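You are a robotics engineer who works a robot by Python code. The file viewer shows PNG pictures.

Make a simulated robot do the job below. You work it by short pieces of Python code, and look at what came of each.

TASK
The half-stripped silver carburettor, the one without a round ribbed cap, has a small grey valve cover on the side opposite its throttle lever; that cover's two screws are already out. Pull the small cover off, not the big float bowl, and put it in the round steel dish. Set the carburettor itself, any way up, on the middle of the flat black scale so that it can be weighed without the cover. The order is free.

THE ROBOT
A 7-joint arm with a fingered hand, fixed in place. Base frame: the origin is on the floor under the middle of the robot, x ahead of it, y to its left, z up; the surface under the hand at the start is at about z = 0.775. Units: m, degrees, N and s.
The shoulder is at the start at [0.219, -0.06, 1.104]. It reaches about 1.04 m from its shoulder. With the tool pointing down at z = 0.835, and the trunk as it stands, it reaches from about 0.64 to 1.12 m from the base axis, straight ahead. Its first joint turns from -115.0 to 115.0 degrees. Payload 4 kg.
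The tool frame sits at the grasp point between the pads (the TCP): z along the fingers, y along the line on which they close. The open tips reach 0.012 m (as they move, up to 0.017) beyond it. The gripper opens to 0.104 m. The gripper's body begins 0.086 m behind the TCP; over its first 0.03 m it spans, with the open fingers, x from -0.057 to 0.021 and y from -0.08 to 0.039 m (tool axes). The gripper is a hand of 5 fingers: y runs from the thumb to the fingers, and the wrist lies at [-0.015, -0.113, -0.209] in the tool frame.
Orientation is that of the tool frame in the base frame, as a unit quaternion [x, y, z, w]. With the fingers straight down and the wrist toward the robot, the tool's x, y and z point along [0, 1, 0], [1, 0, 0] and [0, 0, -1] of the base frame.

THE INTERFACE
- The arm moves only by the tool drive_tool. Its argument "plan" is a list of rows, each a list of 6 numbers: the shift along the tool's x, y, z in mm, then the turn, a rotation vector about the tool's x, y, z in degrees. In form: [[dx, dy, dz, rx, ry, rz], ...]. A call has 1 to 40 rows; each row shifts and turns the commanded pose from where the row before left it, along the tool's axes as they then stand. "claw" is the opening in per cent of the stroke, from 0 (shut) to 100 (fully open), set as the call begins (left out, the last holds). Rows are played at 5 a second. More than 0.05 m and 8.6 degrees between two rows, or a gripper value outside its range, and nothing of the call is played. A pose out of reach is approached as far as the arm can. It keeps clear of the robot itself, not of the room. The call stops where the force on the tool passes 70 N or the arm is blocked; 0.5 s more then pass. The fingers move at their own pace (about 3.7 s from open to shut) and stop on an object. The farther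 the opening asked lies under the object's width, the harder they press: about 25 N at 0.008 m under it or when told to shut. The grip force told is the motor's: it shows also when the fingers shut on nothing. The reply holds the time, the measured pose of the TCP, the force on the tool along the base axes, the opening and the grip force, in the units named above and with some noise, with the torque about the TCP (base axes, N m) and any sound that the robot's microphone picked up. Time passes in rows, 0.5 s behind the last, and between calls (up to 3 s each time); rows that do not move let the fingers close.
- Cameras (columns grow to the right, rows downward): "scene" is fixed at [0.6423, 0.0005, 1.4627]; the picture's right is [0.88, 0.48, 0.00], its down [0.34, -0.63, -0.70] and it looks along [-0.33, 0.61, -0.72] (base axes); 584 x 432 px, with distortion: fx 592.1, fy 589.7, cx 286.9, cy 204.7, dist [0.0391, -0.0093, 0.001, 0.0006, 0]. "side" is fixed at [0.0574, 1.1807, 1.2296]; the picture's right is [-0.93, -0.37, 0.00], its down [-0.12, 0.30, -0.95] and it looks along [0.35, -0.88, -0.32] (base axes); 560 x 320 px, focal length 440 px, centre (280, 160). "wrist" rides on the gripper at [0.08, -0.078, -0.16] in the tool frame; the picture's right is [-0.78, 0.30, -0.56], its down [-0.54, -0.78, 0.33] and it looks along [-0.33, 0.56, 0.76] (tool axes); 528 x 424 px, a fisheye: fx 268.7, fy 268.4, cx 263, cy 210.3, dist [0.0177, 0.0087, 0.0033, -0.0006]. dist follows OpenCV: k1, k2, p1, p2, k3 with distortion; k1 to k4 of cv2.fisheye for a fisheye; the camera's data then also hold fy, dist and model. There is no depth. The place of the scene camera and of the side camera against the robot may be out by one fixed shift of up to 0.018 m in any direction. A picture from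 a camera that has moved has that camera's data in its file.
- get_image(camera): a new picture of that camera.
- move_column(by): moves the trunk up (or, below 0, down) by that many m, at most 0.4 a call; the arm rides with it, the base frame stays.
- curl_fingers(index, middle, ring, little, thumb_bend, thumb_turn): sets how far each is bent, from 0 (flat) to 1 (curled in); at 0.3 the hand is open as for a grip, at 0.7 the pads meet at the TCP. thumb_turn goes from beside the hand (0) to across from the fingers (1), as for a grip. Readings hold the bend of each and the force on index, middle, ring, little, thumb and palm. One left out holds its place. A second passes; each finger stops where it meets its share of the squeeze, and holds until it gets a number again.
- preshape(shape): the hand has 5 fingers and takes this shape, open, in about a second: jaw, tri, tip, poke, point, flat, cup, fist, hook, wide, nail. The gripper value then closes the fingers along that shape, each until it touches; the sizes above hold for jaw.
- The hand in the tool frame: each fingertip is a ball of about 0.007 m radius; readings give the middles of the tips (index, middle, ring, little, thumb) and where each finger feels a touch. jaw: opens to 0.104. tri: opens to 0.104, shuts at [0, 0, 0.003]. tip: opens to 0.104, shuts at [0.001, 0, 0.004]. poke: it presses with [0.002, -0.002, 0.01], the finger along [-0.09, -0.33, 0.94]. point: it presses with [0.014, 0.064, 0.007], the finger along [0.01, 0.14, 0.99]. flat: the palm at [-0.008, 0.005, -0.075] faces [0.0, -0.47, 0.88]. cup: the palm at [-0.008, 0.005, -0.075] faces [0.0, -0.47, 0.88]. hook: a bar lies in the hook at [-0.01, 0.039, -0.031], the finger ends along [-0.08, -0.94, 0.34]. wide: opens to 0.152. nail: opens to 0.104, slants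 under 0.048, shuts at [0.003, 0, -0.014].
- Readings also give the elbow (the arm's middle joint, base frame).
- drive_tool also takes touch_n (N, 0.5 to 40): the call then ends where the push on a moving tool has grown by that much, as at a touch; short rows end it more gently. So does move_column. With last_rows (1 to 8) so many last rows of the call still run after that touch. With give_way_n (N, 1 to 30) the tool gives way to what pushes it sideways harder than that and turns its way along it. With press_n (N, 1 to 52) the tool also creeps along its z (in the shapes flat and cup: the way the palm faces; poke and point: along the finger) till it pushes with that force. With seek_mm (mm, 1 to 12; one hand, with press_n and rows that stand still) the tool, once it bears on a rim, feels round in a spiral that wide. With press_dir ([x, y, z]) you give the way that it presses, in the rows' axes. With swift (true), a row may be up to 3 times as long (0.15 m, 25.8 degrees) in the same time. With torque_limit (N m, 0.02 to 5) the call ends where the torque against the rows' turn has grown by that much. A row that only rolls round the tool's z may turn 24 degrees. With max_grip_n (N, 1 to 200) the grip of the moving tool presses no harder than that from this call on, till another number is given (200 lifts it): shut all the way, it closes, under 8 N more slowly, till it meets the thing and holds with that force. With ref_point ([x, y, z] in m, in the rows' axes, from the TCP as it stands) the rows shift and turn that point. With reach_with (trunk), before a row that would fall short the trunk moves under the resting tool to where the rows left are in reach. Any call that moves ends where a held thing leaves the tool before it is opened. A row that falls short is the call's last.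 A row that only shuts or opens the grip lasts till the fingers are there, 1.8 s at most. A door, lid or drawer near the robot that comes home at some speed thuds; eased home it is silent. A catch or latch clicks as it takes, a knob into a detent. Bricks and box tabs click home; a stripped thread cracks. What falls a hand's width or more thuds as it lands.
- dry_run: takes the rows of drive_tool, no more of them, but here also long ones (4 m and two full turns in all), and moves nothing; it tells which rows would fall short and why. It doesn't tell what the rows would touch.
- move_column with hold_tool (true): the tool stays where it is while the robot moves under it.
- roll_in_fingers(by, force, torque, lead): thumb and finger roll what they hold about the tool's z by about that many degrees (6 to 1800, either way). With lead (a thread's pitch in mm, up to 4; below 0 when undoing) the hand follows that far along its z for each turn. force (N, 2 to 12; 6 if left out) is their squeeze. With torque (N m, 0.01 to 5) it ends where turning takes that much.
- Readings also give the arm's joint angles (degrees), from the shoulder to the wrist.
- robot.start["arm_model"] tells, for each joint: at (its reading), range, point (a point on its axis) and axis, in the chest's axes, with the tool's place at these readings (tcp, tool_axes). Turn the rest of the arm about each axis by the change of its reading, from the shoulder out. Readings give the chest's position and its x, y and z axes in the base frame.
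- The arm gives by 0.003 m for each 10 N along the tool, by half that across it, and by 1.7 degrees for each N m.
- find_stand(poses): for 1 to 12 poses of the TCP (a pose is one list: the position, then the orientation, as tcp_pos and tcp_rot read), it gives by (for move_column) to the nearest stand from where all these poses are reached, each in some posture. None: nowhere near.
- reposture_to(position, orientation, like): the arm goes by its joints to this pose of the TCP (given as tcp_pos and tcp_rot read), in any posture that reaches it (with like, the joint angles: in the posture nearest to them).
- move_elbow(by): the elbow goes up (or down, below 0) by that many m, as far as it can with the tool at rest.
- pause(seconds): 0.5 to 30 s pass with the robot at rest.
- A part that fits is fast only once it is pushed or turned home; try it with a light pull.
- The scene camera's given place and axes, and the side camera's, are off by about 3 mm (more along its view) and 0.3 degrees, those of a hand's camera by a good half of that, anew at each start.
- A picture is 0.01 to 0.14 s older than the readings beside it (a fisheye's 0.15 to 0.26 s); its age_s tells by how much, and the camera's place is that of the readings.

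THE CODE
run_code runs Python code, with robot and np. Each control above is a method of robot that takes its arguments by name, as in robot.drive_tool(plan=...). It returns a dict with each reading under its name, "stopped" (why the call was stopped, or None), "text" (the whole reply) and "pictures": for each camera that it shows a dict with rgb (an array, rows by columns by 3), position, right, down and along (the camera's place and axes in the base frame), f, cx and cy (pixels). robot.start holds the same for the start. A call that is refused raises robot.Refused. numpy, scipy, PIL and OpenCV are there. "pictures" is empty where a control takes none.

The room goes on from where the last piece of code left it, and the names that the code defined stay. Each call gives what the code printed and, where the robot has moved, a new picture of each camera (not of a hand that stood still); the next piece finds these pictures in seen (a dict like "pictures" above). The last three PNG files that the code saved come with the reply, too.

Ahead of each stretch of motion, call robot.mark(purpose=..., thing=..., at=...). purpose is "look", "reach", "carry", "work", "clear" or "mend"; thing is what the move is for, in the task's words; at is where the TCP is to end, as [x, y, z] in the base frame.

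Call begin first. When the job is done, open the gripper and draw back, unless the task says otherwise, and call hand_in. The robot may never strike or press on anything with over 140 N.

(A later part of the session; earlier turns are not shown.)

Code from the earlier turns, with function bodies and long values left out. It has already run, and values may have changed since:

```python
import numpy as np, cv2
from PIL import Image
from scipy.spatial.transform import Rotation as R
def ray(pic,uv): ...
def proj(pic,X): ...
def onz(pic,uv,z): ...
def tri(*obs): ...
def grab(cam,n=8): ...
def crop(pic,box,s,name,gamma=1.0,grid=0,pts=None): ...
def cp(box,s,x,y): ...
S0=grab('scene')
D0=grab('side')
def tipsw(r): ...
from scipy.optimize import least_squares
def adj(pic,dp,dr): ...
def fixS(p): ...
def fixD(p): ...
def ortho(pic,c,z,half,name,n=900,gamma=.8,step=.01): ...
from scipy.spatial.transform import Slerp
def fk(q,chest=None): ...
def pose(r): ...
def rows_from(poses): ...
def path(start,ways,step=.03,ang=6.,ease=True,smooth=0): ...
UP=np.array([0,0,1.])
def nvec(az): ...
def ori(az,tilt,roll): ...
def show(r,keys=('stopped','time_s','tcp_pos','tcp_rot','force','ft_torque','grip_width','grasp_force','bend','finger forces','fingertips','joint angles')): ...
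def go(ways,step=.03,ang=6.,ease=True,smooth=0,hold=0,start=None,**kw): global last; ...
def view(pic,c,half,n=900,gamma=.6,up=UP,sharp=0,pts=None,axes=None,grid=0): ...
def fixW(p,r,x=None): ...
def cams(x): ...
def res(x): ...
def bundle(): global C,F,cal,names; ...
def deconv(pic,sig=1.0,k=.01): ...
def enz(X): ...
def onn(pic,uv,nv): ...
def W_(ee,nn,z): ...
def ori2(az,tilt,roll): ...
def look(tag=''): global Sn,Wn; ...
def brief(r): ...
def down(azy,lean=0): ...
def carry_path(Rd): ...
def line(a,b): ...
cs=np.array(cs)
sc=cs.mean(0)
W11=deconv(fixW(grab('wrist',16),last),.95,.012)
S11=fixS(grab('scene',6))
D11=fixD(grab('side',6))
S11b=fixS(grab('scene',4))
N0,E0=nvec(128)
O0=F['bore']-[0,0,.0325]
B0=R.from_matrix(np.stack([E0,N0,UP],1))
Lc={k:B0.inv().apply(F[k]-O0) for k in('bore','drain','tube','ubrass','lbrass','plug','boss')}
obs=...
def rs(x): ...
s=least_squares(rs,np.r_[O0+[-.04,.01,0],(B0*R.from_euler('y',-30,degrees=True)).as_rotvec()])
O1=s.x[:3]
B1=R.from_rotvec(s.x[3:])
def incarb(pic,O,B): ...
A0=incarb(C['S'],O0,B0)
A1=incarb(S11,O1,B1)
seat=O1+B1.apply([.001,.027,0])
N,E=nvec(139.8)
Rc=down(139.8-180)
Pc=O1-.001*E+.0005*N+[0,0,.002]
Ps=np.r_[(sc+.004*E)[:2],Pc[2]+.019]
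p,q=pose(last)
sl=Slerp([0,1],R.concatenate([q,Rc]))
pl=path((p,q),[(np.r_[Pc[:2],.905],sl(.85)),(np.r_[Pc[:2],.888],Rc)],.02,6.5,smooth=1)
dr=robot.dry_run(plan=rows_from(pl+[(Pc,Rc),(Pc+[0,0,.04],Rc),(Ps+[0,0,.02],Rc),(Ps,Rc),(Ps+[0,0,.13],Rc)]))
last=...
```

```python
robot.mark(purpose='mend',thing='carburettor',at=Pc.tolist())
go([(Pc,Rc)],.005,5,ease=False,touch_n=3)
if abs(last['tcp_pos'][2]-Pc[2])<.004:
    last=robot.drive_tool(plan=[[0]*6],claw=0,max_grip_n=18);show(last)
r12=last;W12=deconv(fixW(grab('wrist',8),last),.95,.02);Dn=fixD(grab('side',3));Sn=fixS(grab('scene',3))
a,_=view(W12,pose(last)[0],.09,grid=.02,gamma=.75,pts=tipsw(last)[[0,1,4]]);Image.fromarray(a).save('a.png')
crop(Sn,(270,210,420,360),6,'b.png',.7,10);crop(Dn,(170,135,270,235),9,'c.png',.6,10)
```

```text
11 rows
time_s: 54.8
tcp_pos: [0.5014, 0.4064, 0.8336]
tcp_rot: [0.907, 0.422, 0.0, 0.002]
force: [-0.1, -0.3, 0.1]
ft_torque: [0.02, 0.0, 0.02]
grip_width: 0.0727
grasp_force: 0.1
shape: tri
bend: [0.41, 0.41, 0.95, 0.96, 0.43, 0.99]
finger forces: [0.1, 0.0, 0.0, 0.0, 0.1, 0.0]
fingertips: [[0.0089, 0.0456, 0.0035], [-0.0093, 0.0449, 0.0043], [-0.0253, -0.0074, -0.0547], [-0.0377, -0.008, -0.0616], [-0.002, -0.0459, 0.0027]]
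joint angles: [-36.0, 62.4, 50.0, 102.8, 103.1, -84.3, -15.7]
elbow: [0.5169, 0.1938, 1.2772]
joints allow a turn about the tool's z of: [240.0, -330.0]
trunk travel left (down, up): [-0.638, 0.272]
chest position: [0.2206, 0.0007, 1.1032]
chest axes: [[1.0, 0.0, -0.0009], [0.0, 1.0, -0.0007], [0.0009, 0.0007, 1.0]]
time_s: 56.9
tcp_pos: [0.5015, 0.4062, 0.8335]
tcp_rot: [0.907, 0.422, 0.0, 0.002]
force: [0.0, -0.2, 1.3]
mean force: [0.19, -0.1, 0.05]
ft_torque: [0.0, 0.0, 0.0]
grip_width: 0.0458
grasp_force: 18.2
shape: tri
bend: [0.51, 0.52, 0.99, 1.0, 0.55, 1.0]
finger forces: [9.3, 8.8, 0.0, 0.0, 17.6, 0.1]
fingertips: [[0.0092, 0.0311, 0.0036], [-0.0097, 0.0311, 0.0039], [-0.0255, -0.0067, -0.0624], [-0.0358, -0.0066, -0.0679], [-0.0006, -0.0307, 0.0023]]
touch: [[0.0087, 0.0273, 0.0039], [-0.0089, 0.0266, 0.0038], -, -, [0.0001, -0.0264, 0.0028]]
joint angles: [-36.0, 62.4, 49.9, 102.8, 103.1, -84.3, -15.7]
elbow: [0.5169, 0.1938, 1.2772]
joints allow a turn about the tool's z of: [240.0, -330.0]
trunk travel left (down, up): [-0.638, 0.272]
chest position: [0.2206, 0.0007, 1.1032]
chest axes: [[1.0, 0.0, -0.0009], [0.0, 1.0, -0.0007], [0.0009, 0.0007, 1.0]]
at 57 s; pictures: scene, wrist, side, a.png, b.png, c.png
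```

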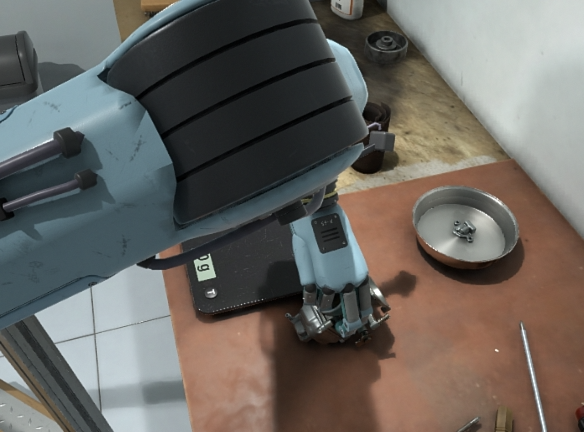

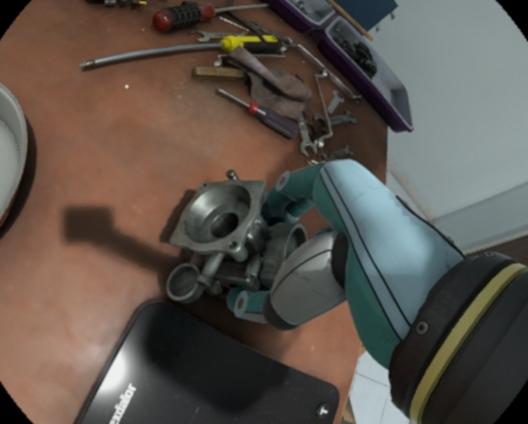

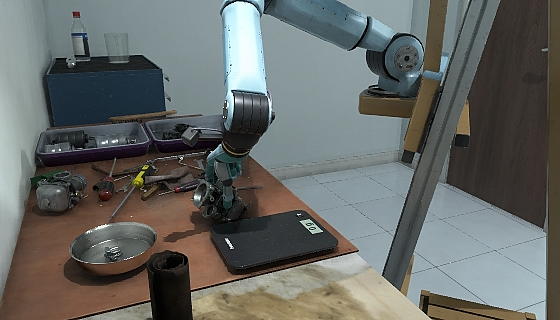

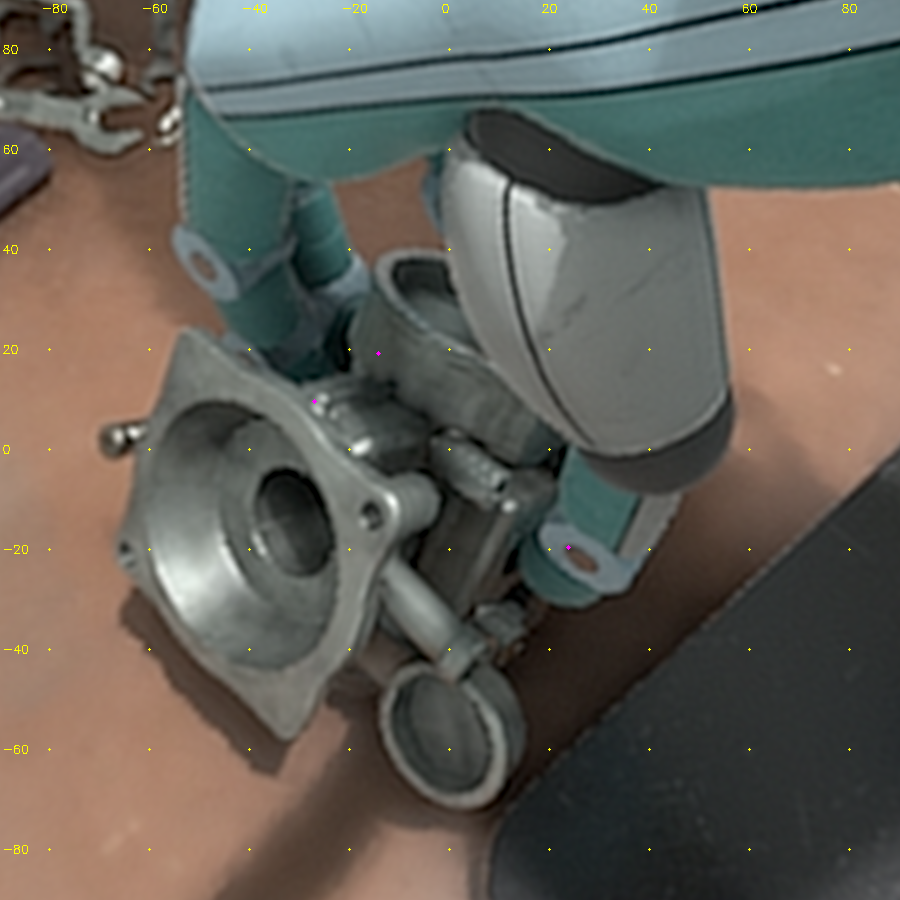

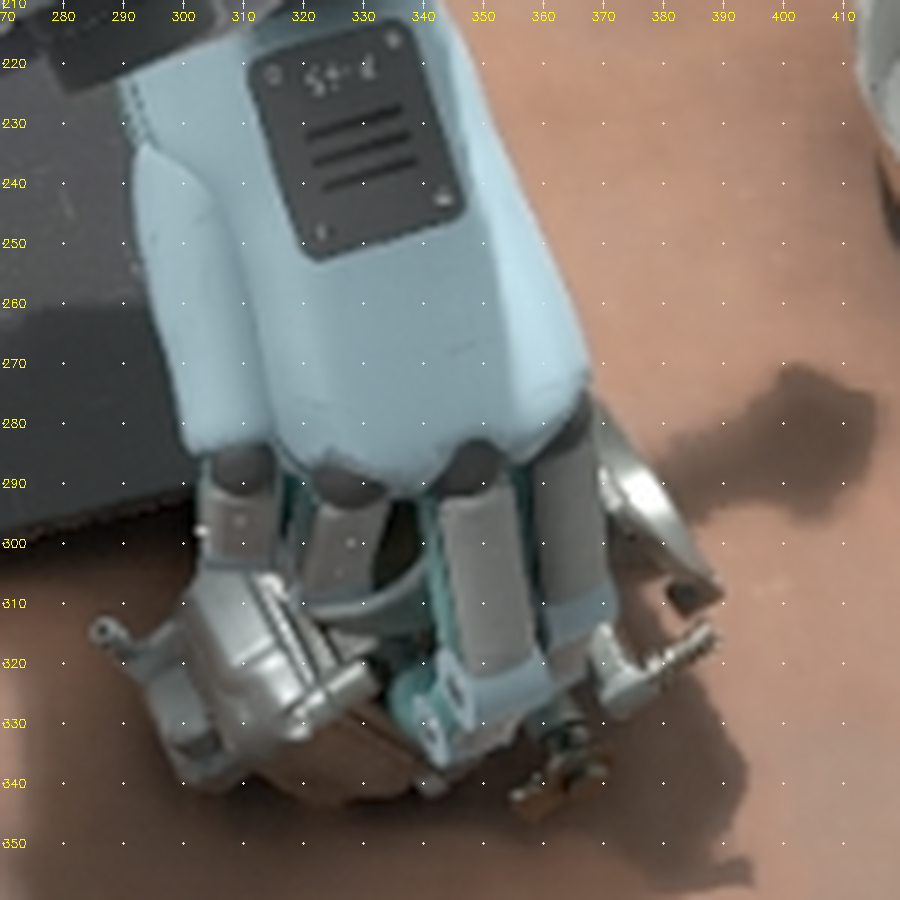

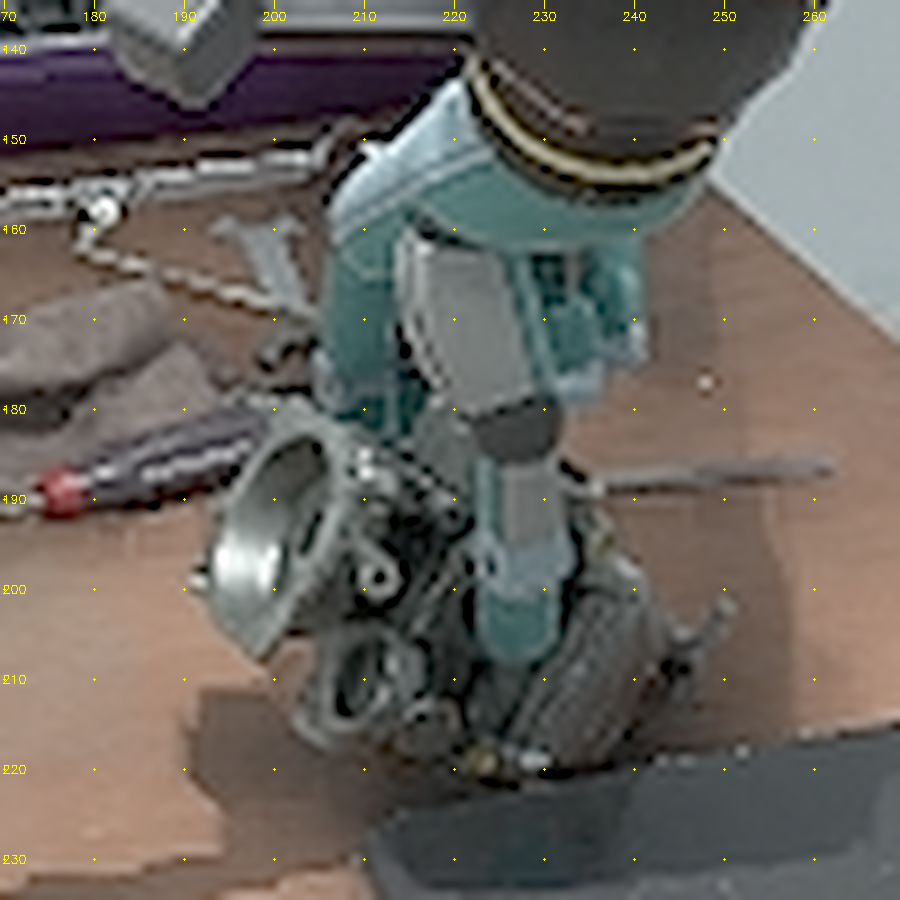

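```python
p12,q=pose(last)
Ps=np.r_[(sc+(p12-O1)+.003*E)[:2],p12[2]+.019];print(Ps)
robot.mark(purpose='carry',thing='carburettor',at=Ps.tolist())
go([(p12+[0,0,.034],q)],.008,5)
Wn=deconv(fixW(grab('wrist',8),last),.95,.02);Dn=fixD(grab('side',3))
a,_=view(Wn,pose(last)[0],.09,grid=.02,gamma=.75,pts=tipsw(last)[[0,1,4]]);Image.fromarray(a).save('a.png')
crop(Dn,(170,135,270,235),9,'c.png',.6,10)
```

```text
[0.3592 0.4596 0.8525]
6 rows
time_s: 58.5
tcp_pos: [0.5035, 0.4072, 0.8659]
tcp_rot: [0.907, 0.421, 0.0, 0.002]
force: [0.1, -0.3, -4.2]
ft_torque: [-0.01, 0.0, 0.02]
grip_width: 0.0457
grasp_force: 18.0
shape: tri
bend: [0.51, 0.52, 1.0, 1.0, 0.55, 1.0]
finger forces: [8.9, 8.6, 0.0, 0.0, 17.7, 0.1]
fingertips: [[0.0092, 0.0311, 0.0036], [-0.0097, 0.0311, 0.0039], [-0.0252, -0.0054, -0.0657], [-0.037, -0.0056, -0.0715], [-0.0006, -0.0307, 0.0023]]
touch: [[0.0089, 0.0274, 0.0041], [-0.0086, 0.0256, 0.0045], -, -, [0.0001, -0.0272, 0.0035]]
joint angles: [-34.6, 59.6, 52.5, 103.2, 105.1, -86.4, -17.6]
elbow: [0.5113, 0.178, 1.2977]
joints allow a turn about the tool's z of: [240.0, -330.0]
trunk travel left (down, up): [-0.638, 0.272]
chest position: [0.2206, 0.0007, 1.1033]
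chest axes: [[1.0, 0.0, -0.0009], [0.0, 1.0, -0.0008], [0.0009, 0.0008, 1.0]]
at 59 s; pictures: scene, wrist, side, a.png, c.png
```

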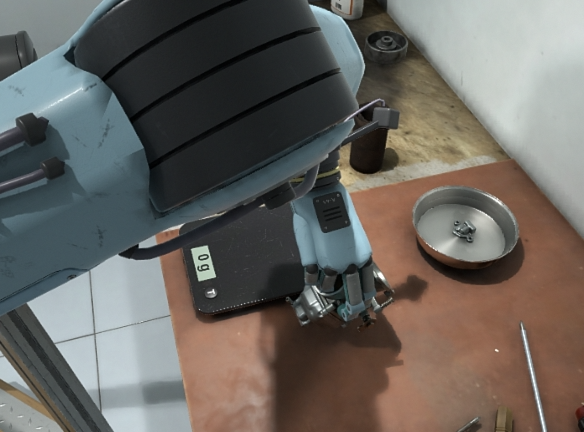

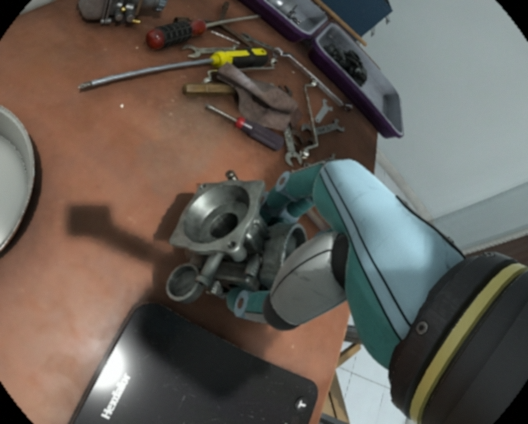

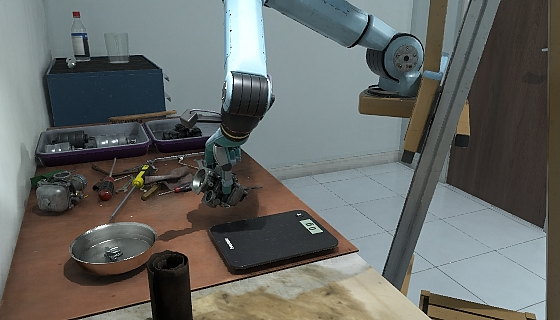

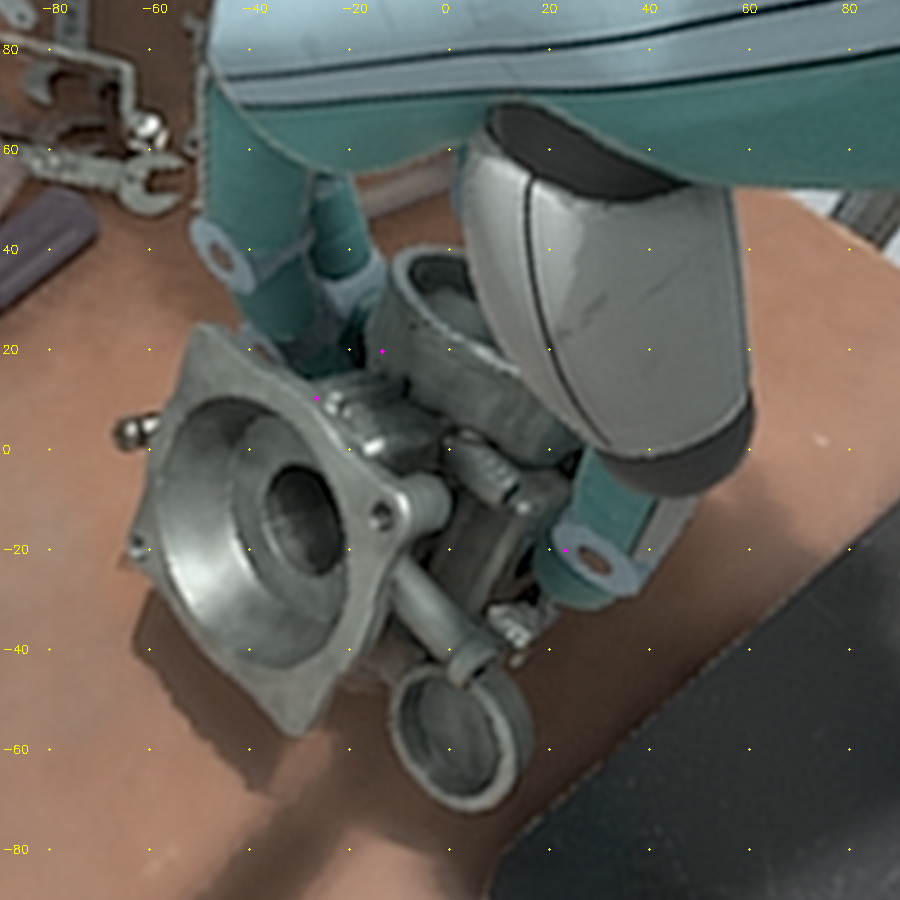

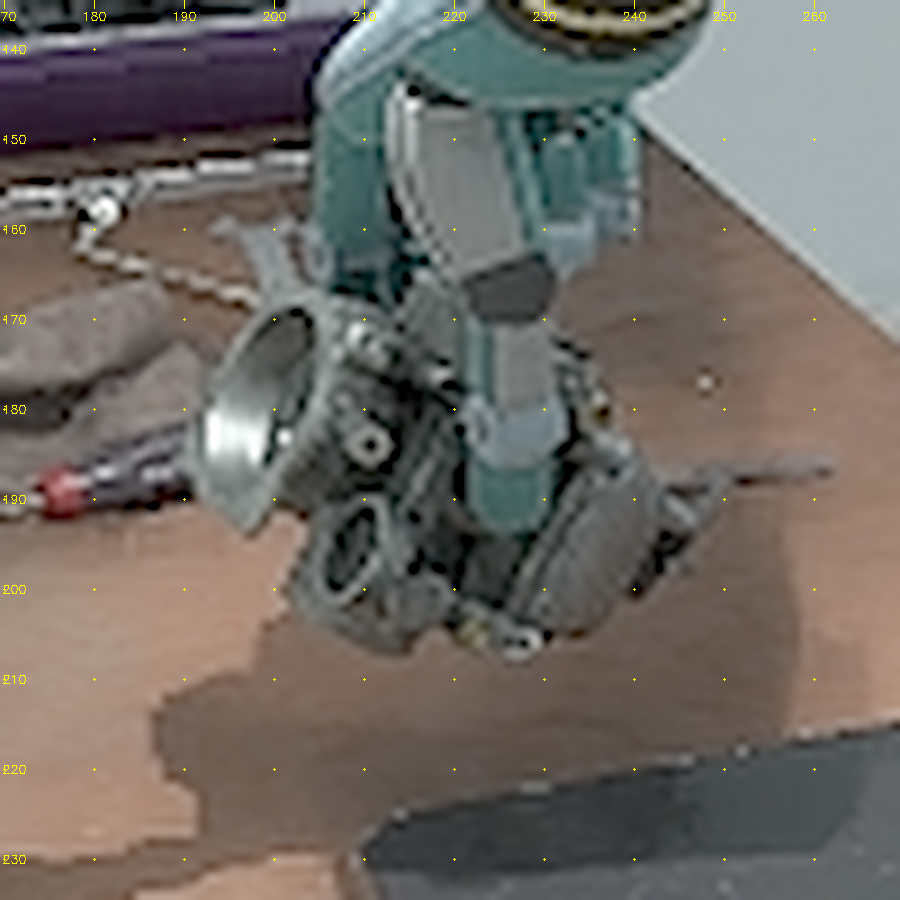

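```python
p,q=pose(last)
robot.mark(purpose='carry',thing='carburettor',at=Ps.tolist())
go([(np.r_[p[:2]*.9+Ps[:2]*.1,.872],q),(np.r_[p[:2]*.15+Ps[:2]*.85,.870],q),(Ps+[0,0,.008],q)],.016,5,smooth=1)
if last['stopped'] is None and last['grip_width']>.04:
    go([(Ps-[0,0,.008],q)],.002,5,ease=False,touch_n=3.2)
Wn=deconv(fixW(grab('wrist',6),last),.95,.02);Dn=fixD(grab('side',3));Sn=fixS(grab('scene',3))
crop(Wn,(0,0,528,424),2,'a.png',.8,0,np.r_[cs,[sc]])
crop(Dn,(190,130,360,290),6,'b.png',.7,10,np.r_[cs,[sc]])
```

```text
13 rows
time_s: 61.6
tcp_pos: [0.3587, 0.459, 0.8621]
tcp_rot: [0.907, 0.421, 0.001, 0.003]
force: [-0.5, 0.2, -4.2]
ft_torque: [-0.01, 0.0, 0.01]
grip_width: 0.0453
grasp_force: 17.6
shape: tri
bend: [0.51, 0.52, 1.0, 1.0, 0.55, 1.0]
finger forces: [9.0, 8.6, 0.0, 0.0, 17.6, 0.0]
fingertips: [[0.0092, 0.0311, 0.0036], [-0.0097, 0.0311, 0.0039], [-0.0252, -0.0054, -0.0657], [-0.037, -0.0056, -0.0715], [-0.0006, -0.0307, 0.0023]]
touch: [[0.009, 0.0269, 0.0045], [-0.0086, 0.0257, 0.0038], -, -, [-0.0002, -0.0267, 0.0029]]
joint angles: [-50.2, 62.8, 54.4, 98.7, 112.1, -91.4, -7.0]
elbow: [0.4425, 0.2569, 1.277]
joints allow a turn about the tool's z of: [230.0, -340.0]
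trunk travel left (down, up): [-0.638, 0.272]
chest position: [0.2195, 0.0014, 1.1026]
chest axes: [[1.0, 0.0, -0.0008], [0.0, 1.0, -0.001], [0.0008, 0.001, 1.0]]
9 rows
time_s: 63.8
tcp_pos: [0.3598, 0.4602, 0.8503]
tcp_rot: [0.907, 0.422, 0.001, 0.003]
force: [-0.2, -0.6, -2.4]
ft_torque: [-0.01, 0.0, 0.0]
grip_width: 0.0453
grasp_force: 18.0
shape: tri
bend: [0.51, 0.52, 1.0, 1.0, 0.55, 1.0]
finger forces: [9.3, 8.9, 0.1, 0.0, 17.8, 0.0]
fingertips: [[0.0092, 0.0311, 0.0036], [-0.0097, 0.0311, 0.0039], [-0.0252, -0.0054, -0.0657], [-0.037, -0.0056, -0.0715], [-0.0006, -0.0307, 0.0023]]
touch: [[0.0087, 0.0269, 0.0043], [-0.009, 0.0268, 0.0037], -, -, [-0.0004, -0.0257, 0.0032]]
joint angles: [-50.6, 63.9, 53.6, 98.4, 111.3, -90.7, -6.7]
elbow: [0.4419, 0.2639, 1.2705]
joints allow a turn about the tool's z of: [230.0, -340.0]
trunk travel left (down, up): [-0.638, 0.272]
chest position: [0.2195, 0.0014, 1.1026]
chest axes: [[1.0, 0.0, -0.0008], [0.0, 1.0, -0.0009], [0.0008, 0.0009, 1.0]]
stopped in row 9: the force on the tool changed by as much as was asked; the commanded pose now lies on the row's line, as far along as the tool got
at 64 s; pictures: scene, wrist, side, a.png, b.png
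```

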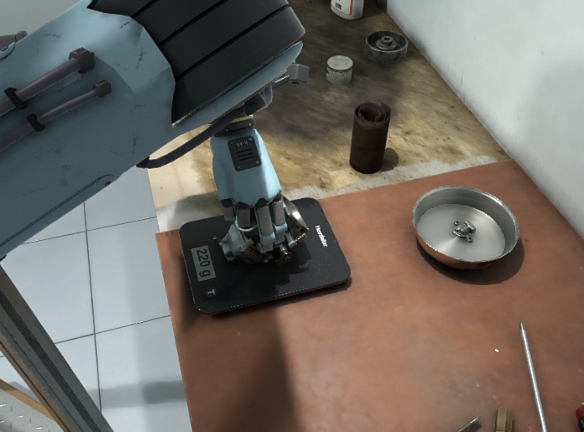

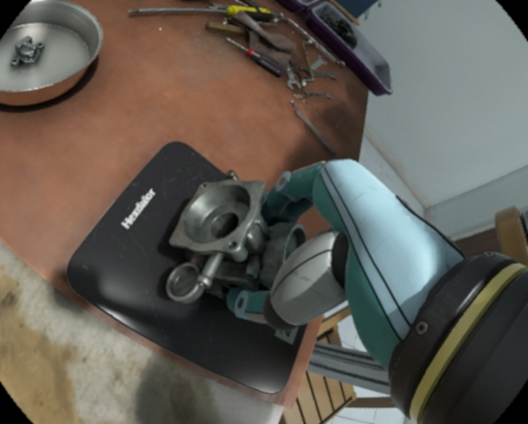

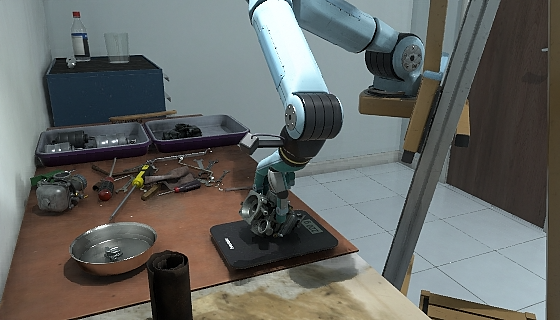

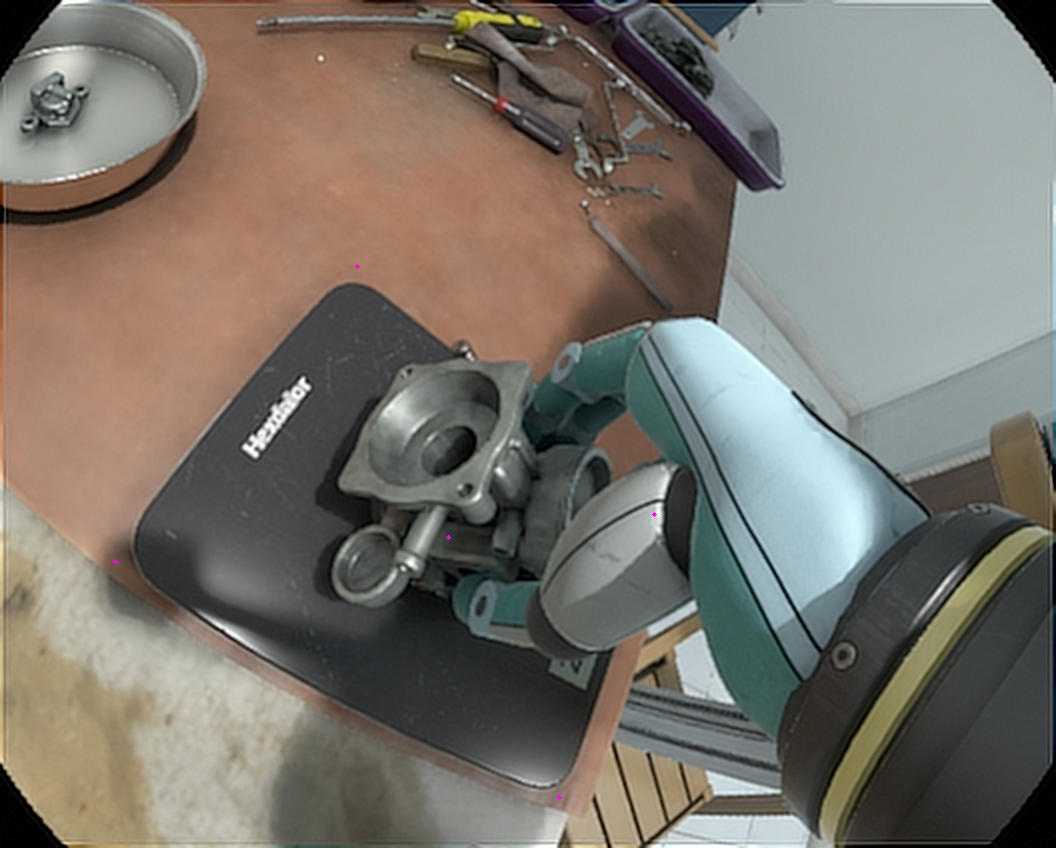

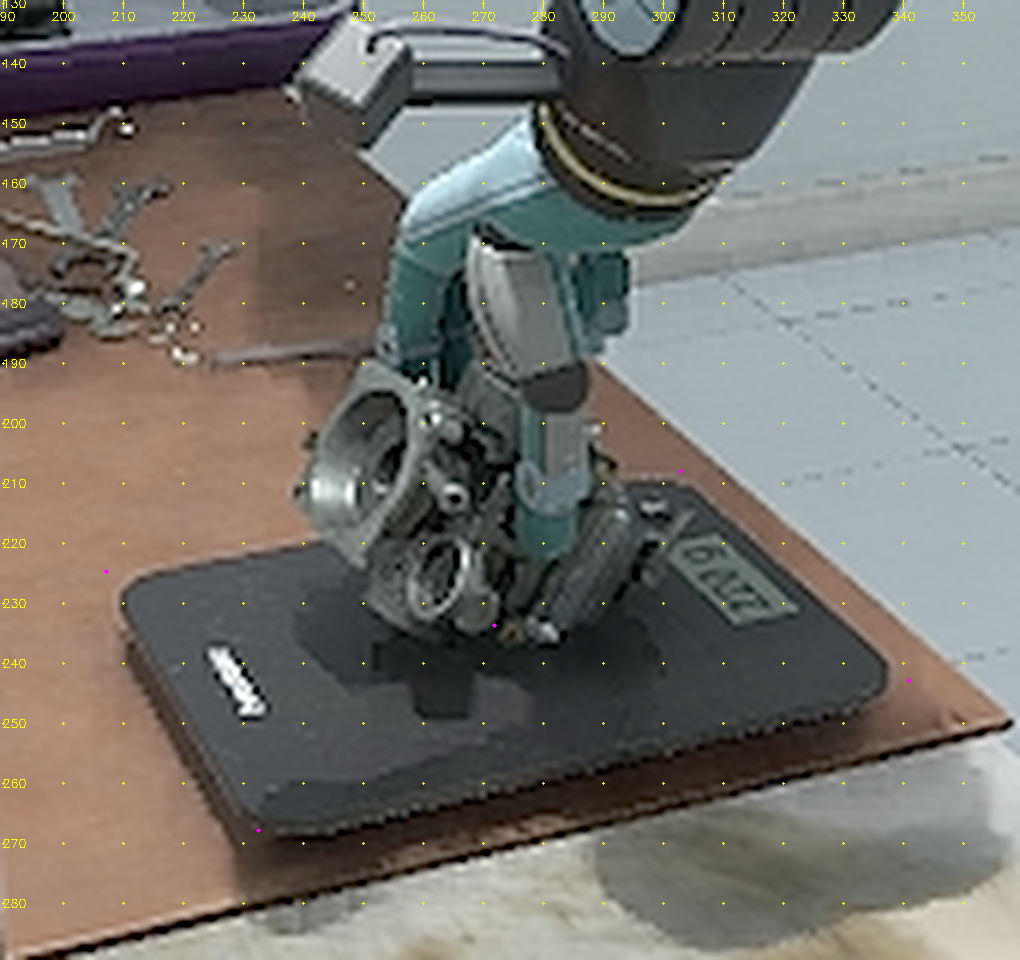

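```python
p,q=pose(last)
robot.mark(purpose='clear',thing='carburettor',at=(p+[0,0,.16]).tolist())
last=robot.drive_tool(plan=[[0,0,.4,0,0,0]]+[[0]*6]*3,claw=74);show(last)
if max(last['finger forces'])<.6 and last['grip_width']>.062:
    p,q=pose(last);go([(p+[0,0,.16],q)],.02,5)
Wn=deconv(fixW(grab('wrist',6),last),.95,.02);Dn=fixD(grab('side',3));Sn=fixS(grab('scene',3))
crop(Sn,(160,150,380,330),5,'a.png',.7,10,np.r_[cs,[sc]])
crop(Dn,(190,130,360,290),6,'b.png',.7,10,np.r_[cs,[sc]])
```

```text
time_s: 66.0
tcp_pos: [0.3596, 0.46, 0.8496]
tcp_rot: [0.907, 0.422, 0.0, 0.002]
force: [0.2, 0.2, -0.4]
mean force: [-0.02, 0.2, 0.07]
ft_torque: [0.0, -0.01, 0.0]
grip_width: 0.076
grasp_force: 0.0
shape: tri
bend: [0.4, 0.4, 0.95, 0.96, 0.41, 0.99]
finger forces: [0.0, 0.0, 0.0, 0.0, 0.0, 0.0]
fingertips: [[0.0091, 0.0459, 0.0032], [-0.0091, 0.0466, 0.0046], [-0.0253, -0.0079, -0.0554], [-0.0362, -0.0078, -0.062], [0.0006, -0.0472, 0.0029]]
joint angles: [-50.6, 64.0, 53.6, 98.3, 111.3, -90.7, -6.7]
elbow: [0.4419, 0.2639, 1.2705]
joints allow a turn about the tool's z of: [230.0, -340.0]
trunk travel left (down, up): [-0.638, 0.272]
chest position: [0.2194, 0.0014, 1.1027]
chest axes: [[1.0, 0.0, -0.0007], [0.0, 1.0, -0.0009], [0.0007, 0.0009, 1.0]]
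11 rows
time_s: 68.7
tcp_pos: [0.3601, 0.459, 1.0103]
tcp_rot: [0.907, 0.421, 0.0, 0.002]
force: [0.2, 0.0, -0.4]
ft_torque: [-0.01, -0.01, 0.0]
grip_width: 0.076
grasp_force: 0.0
shape: tri
bend: [0.4, 0.4, 0.95, 0.96, 0.41, 0.99]
finger forces: [0.0, 0.0, 0.1, 0.0, 0.1, 0.0]
fingertips: [[0.0091, 0.0459, 0.0032], [-0.0091, 0.0466, 0.0046], [-0.0253, -0.0079, -0.0554], [-0.0362, -0.0078, -0.062], [0.0006, -0.0472, 0.0029]]
joint angles: [-46.6, 50.1, 61.3, 96.3, 121.0, -99.9, -15.8]
elbow: [0.4273, 0.2094, 1.3626]
joints allow a turn about the tool's z of: [220.0, -160.0]
trunk travel left (down, up): [-0.638, 0.272]
chest position: [0.2194, 0.0013, 1.1027]
chest axes: [[1.0, 0.0, -0.0007], [0.0, 1.0, -0.0008], [0.0007, 0.0008, 1.0]]
at 69 s; pictures: scene, wrist, side, a.png, b.png
```

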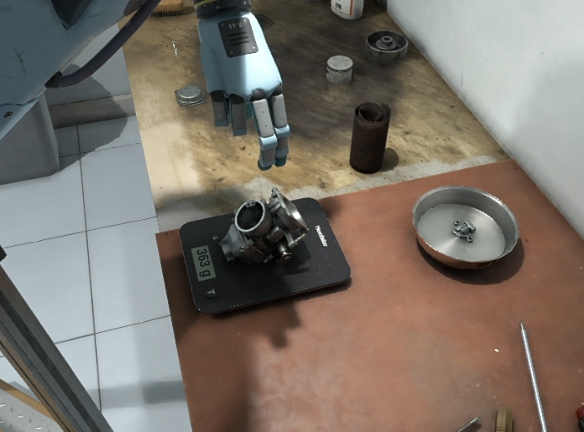

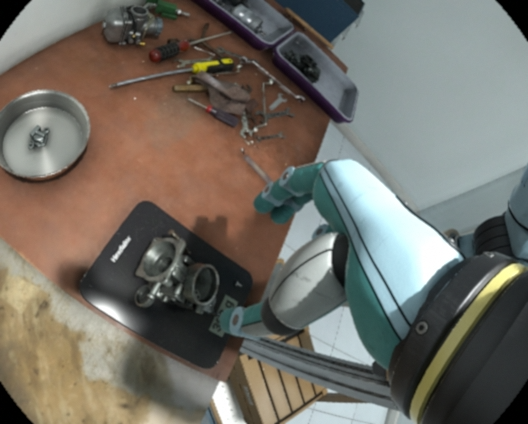

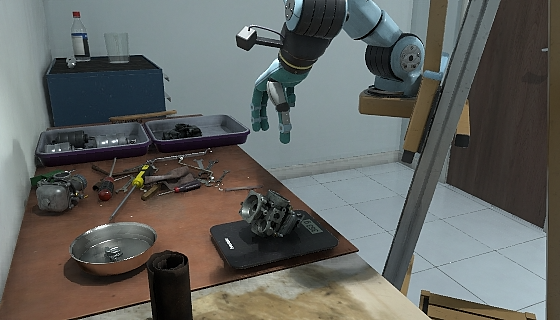

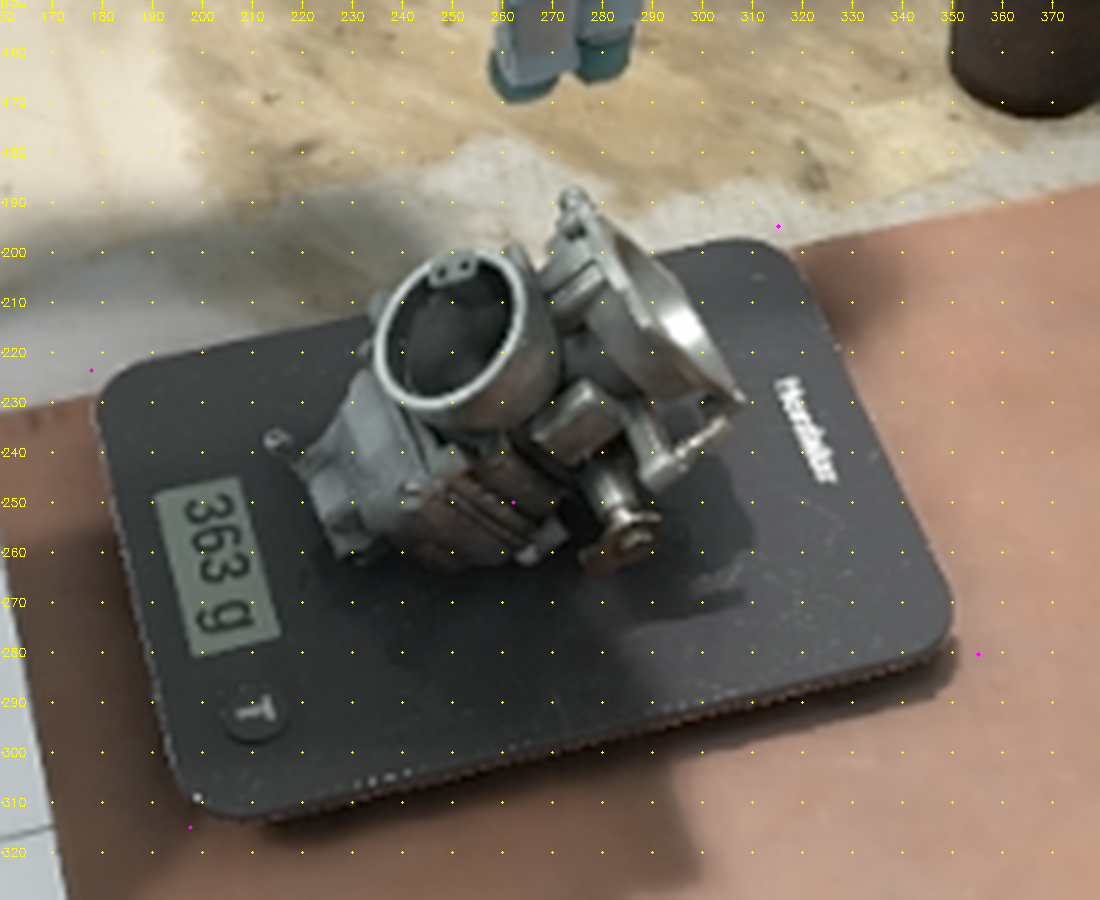

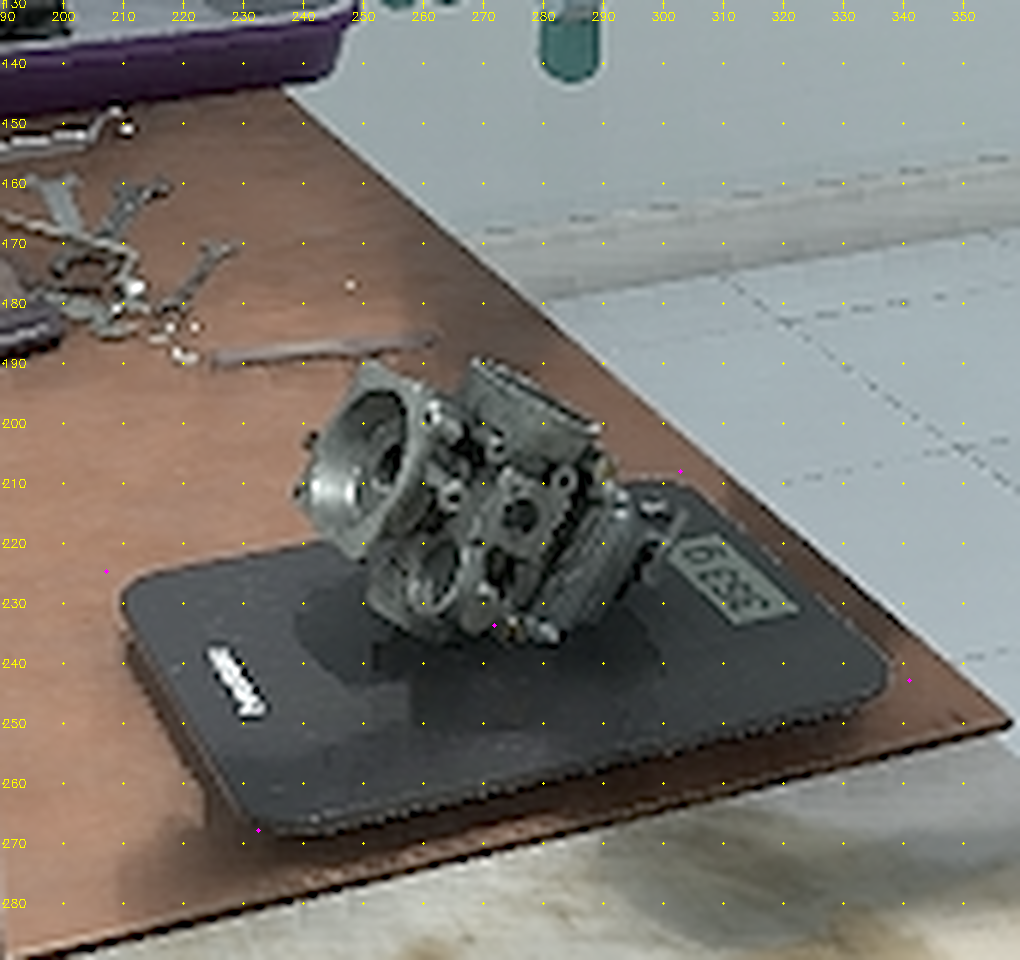

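```python
obs=[(Sn,'bore',(249.7,215.5)),(Sn,'drain',(214.6,237.3)),(Dn,'tube',(265,212)),(Dn,'drain',(303,215.3)),(Dn,'ubrass',(290,207.3)),(Dn,'lbrass',(275,234.3)),(Dn,'bore',(279.3,195.3))]
s=least_squares(rs,np.r_[sc[:2],.85,B1.as_rotvec()]);O2=s.x[:3];B2=R.from_rotvec(s.x[3:])
print('body centre - scale centre (mm)',((O2+B2.apply([-.008,0,-.007]))-sc)[:2]*1000,np.round(s.fun,1))
Sb=grab('scene',4);print('still?',np.abs(Sb['rgb']-Sn['rgb'])[185:290,185:315].mean())
Image.fromarray(np.hstack([S0['rgb'],Sb['rgb']]).astype(np.uint8)).save('a.png')
Image.fromarray(cv2.resize(np.vstack([D0['rgb'][100:,:400],Dn['rgb'][100:,:400]]).astype(np.uint8),None,fx=2.4,fy=2.4,interpolation=cv2.INTER_CUBIC)).save('b.png')
```

```text
body centre - scale centre (mm) [ 0.0672 -1.3335] [ 0.2  0.1  0.2  0.   0.3 -0.   1.  -0.2  0.6  0.2 -0.7 -0.1 -0.6  0. ]
still? 0.4693386243386244
at 69 s; pictures: a.png, b.png
```

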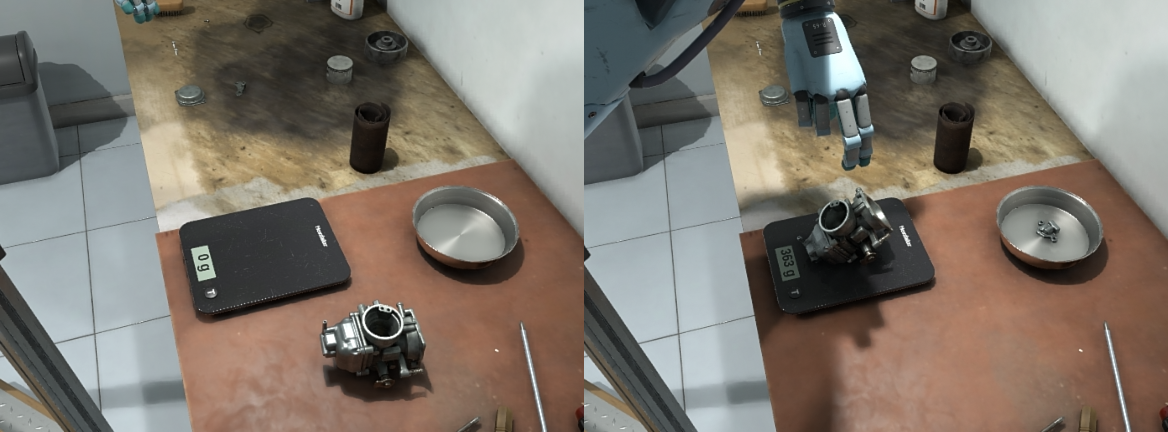

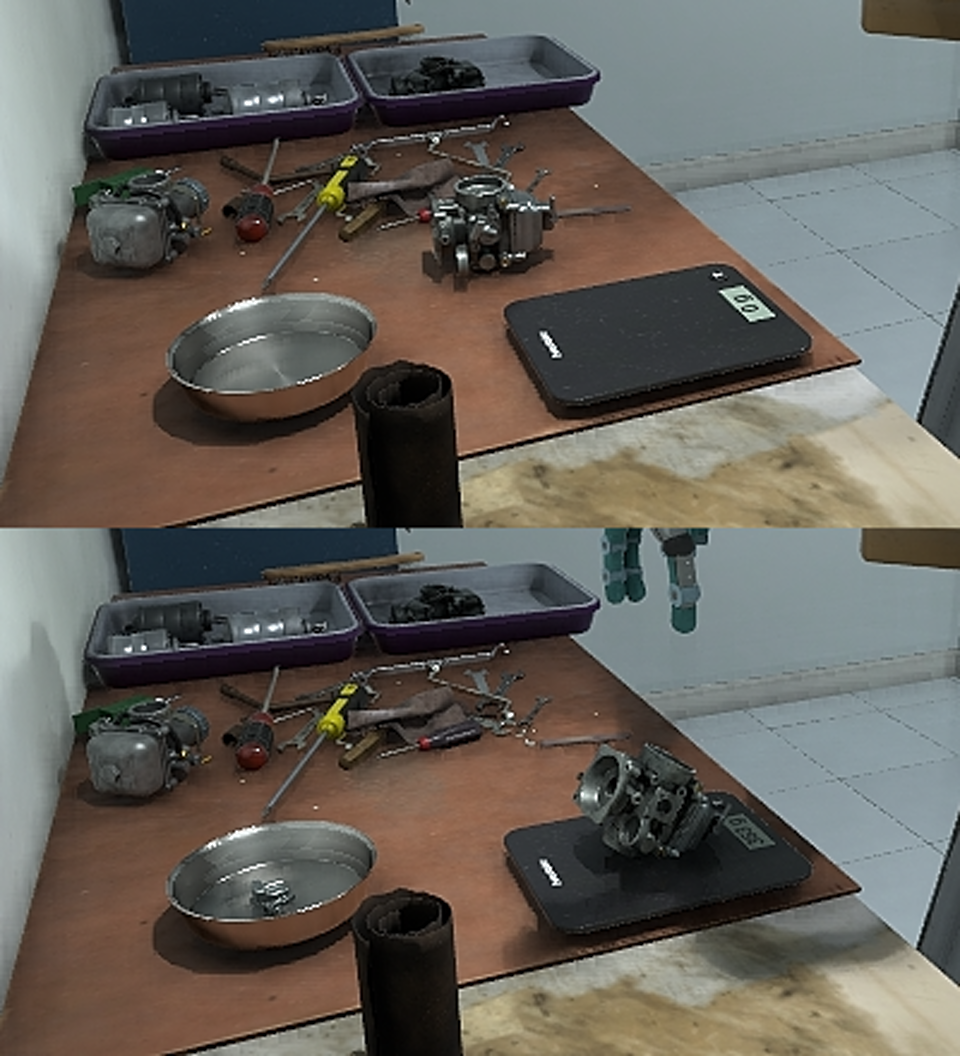

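Request:
hand_in()

```text
Handed in.
```

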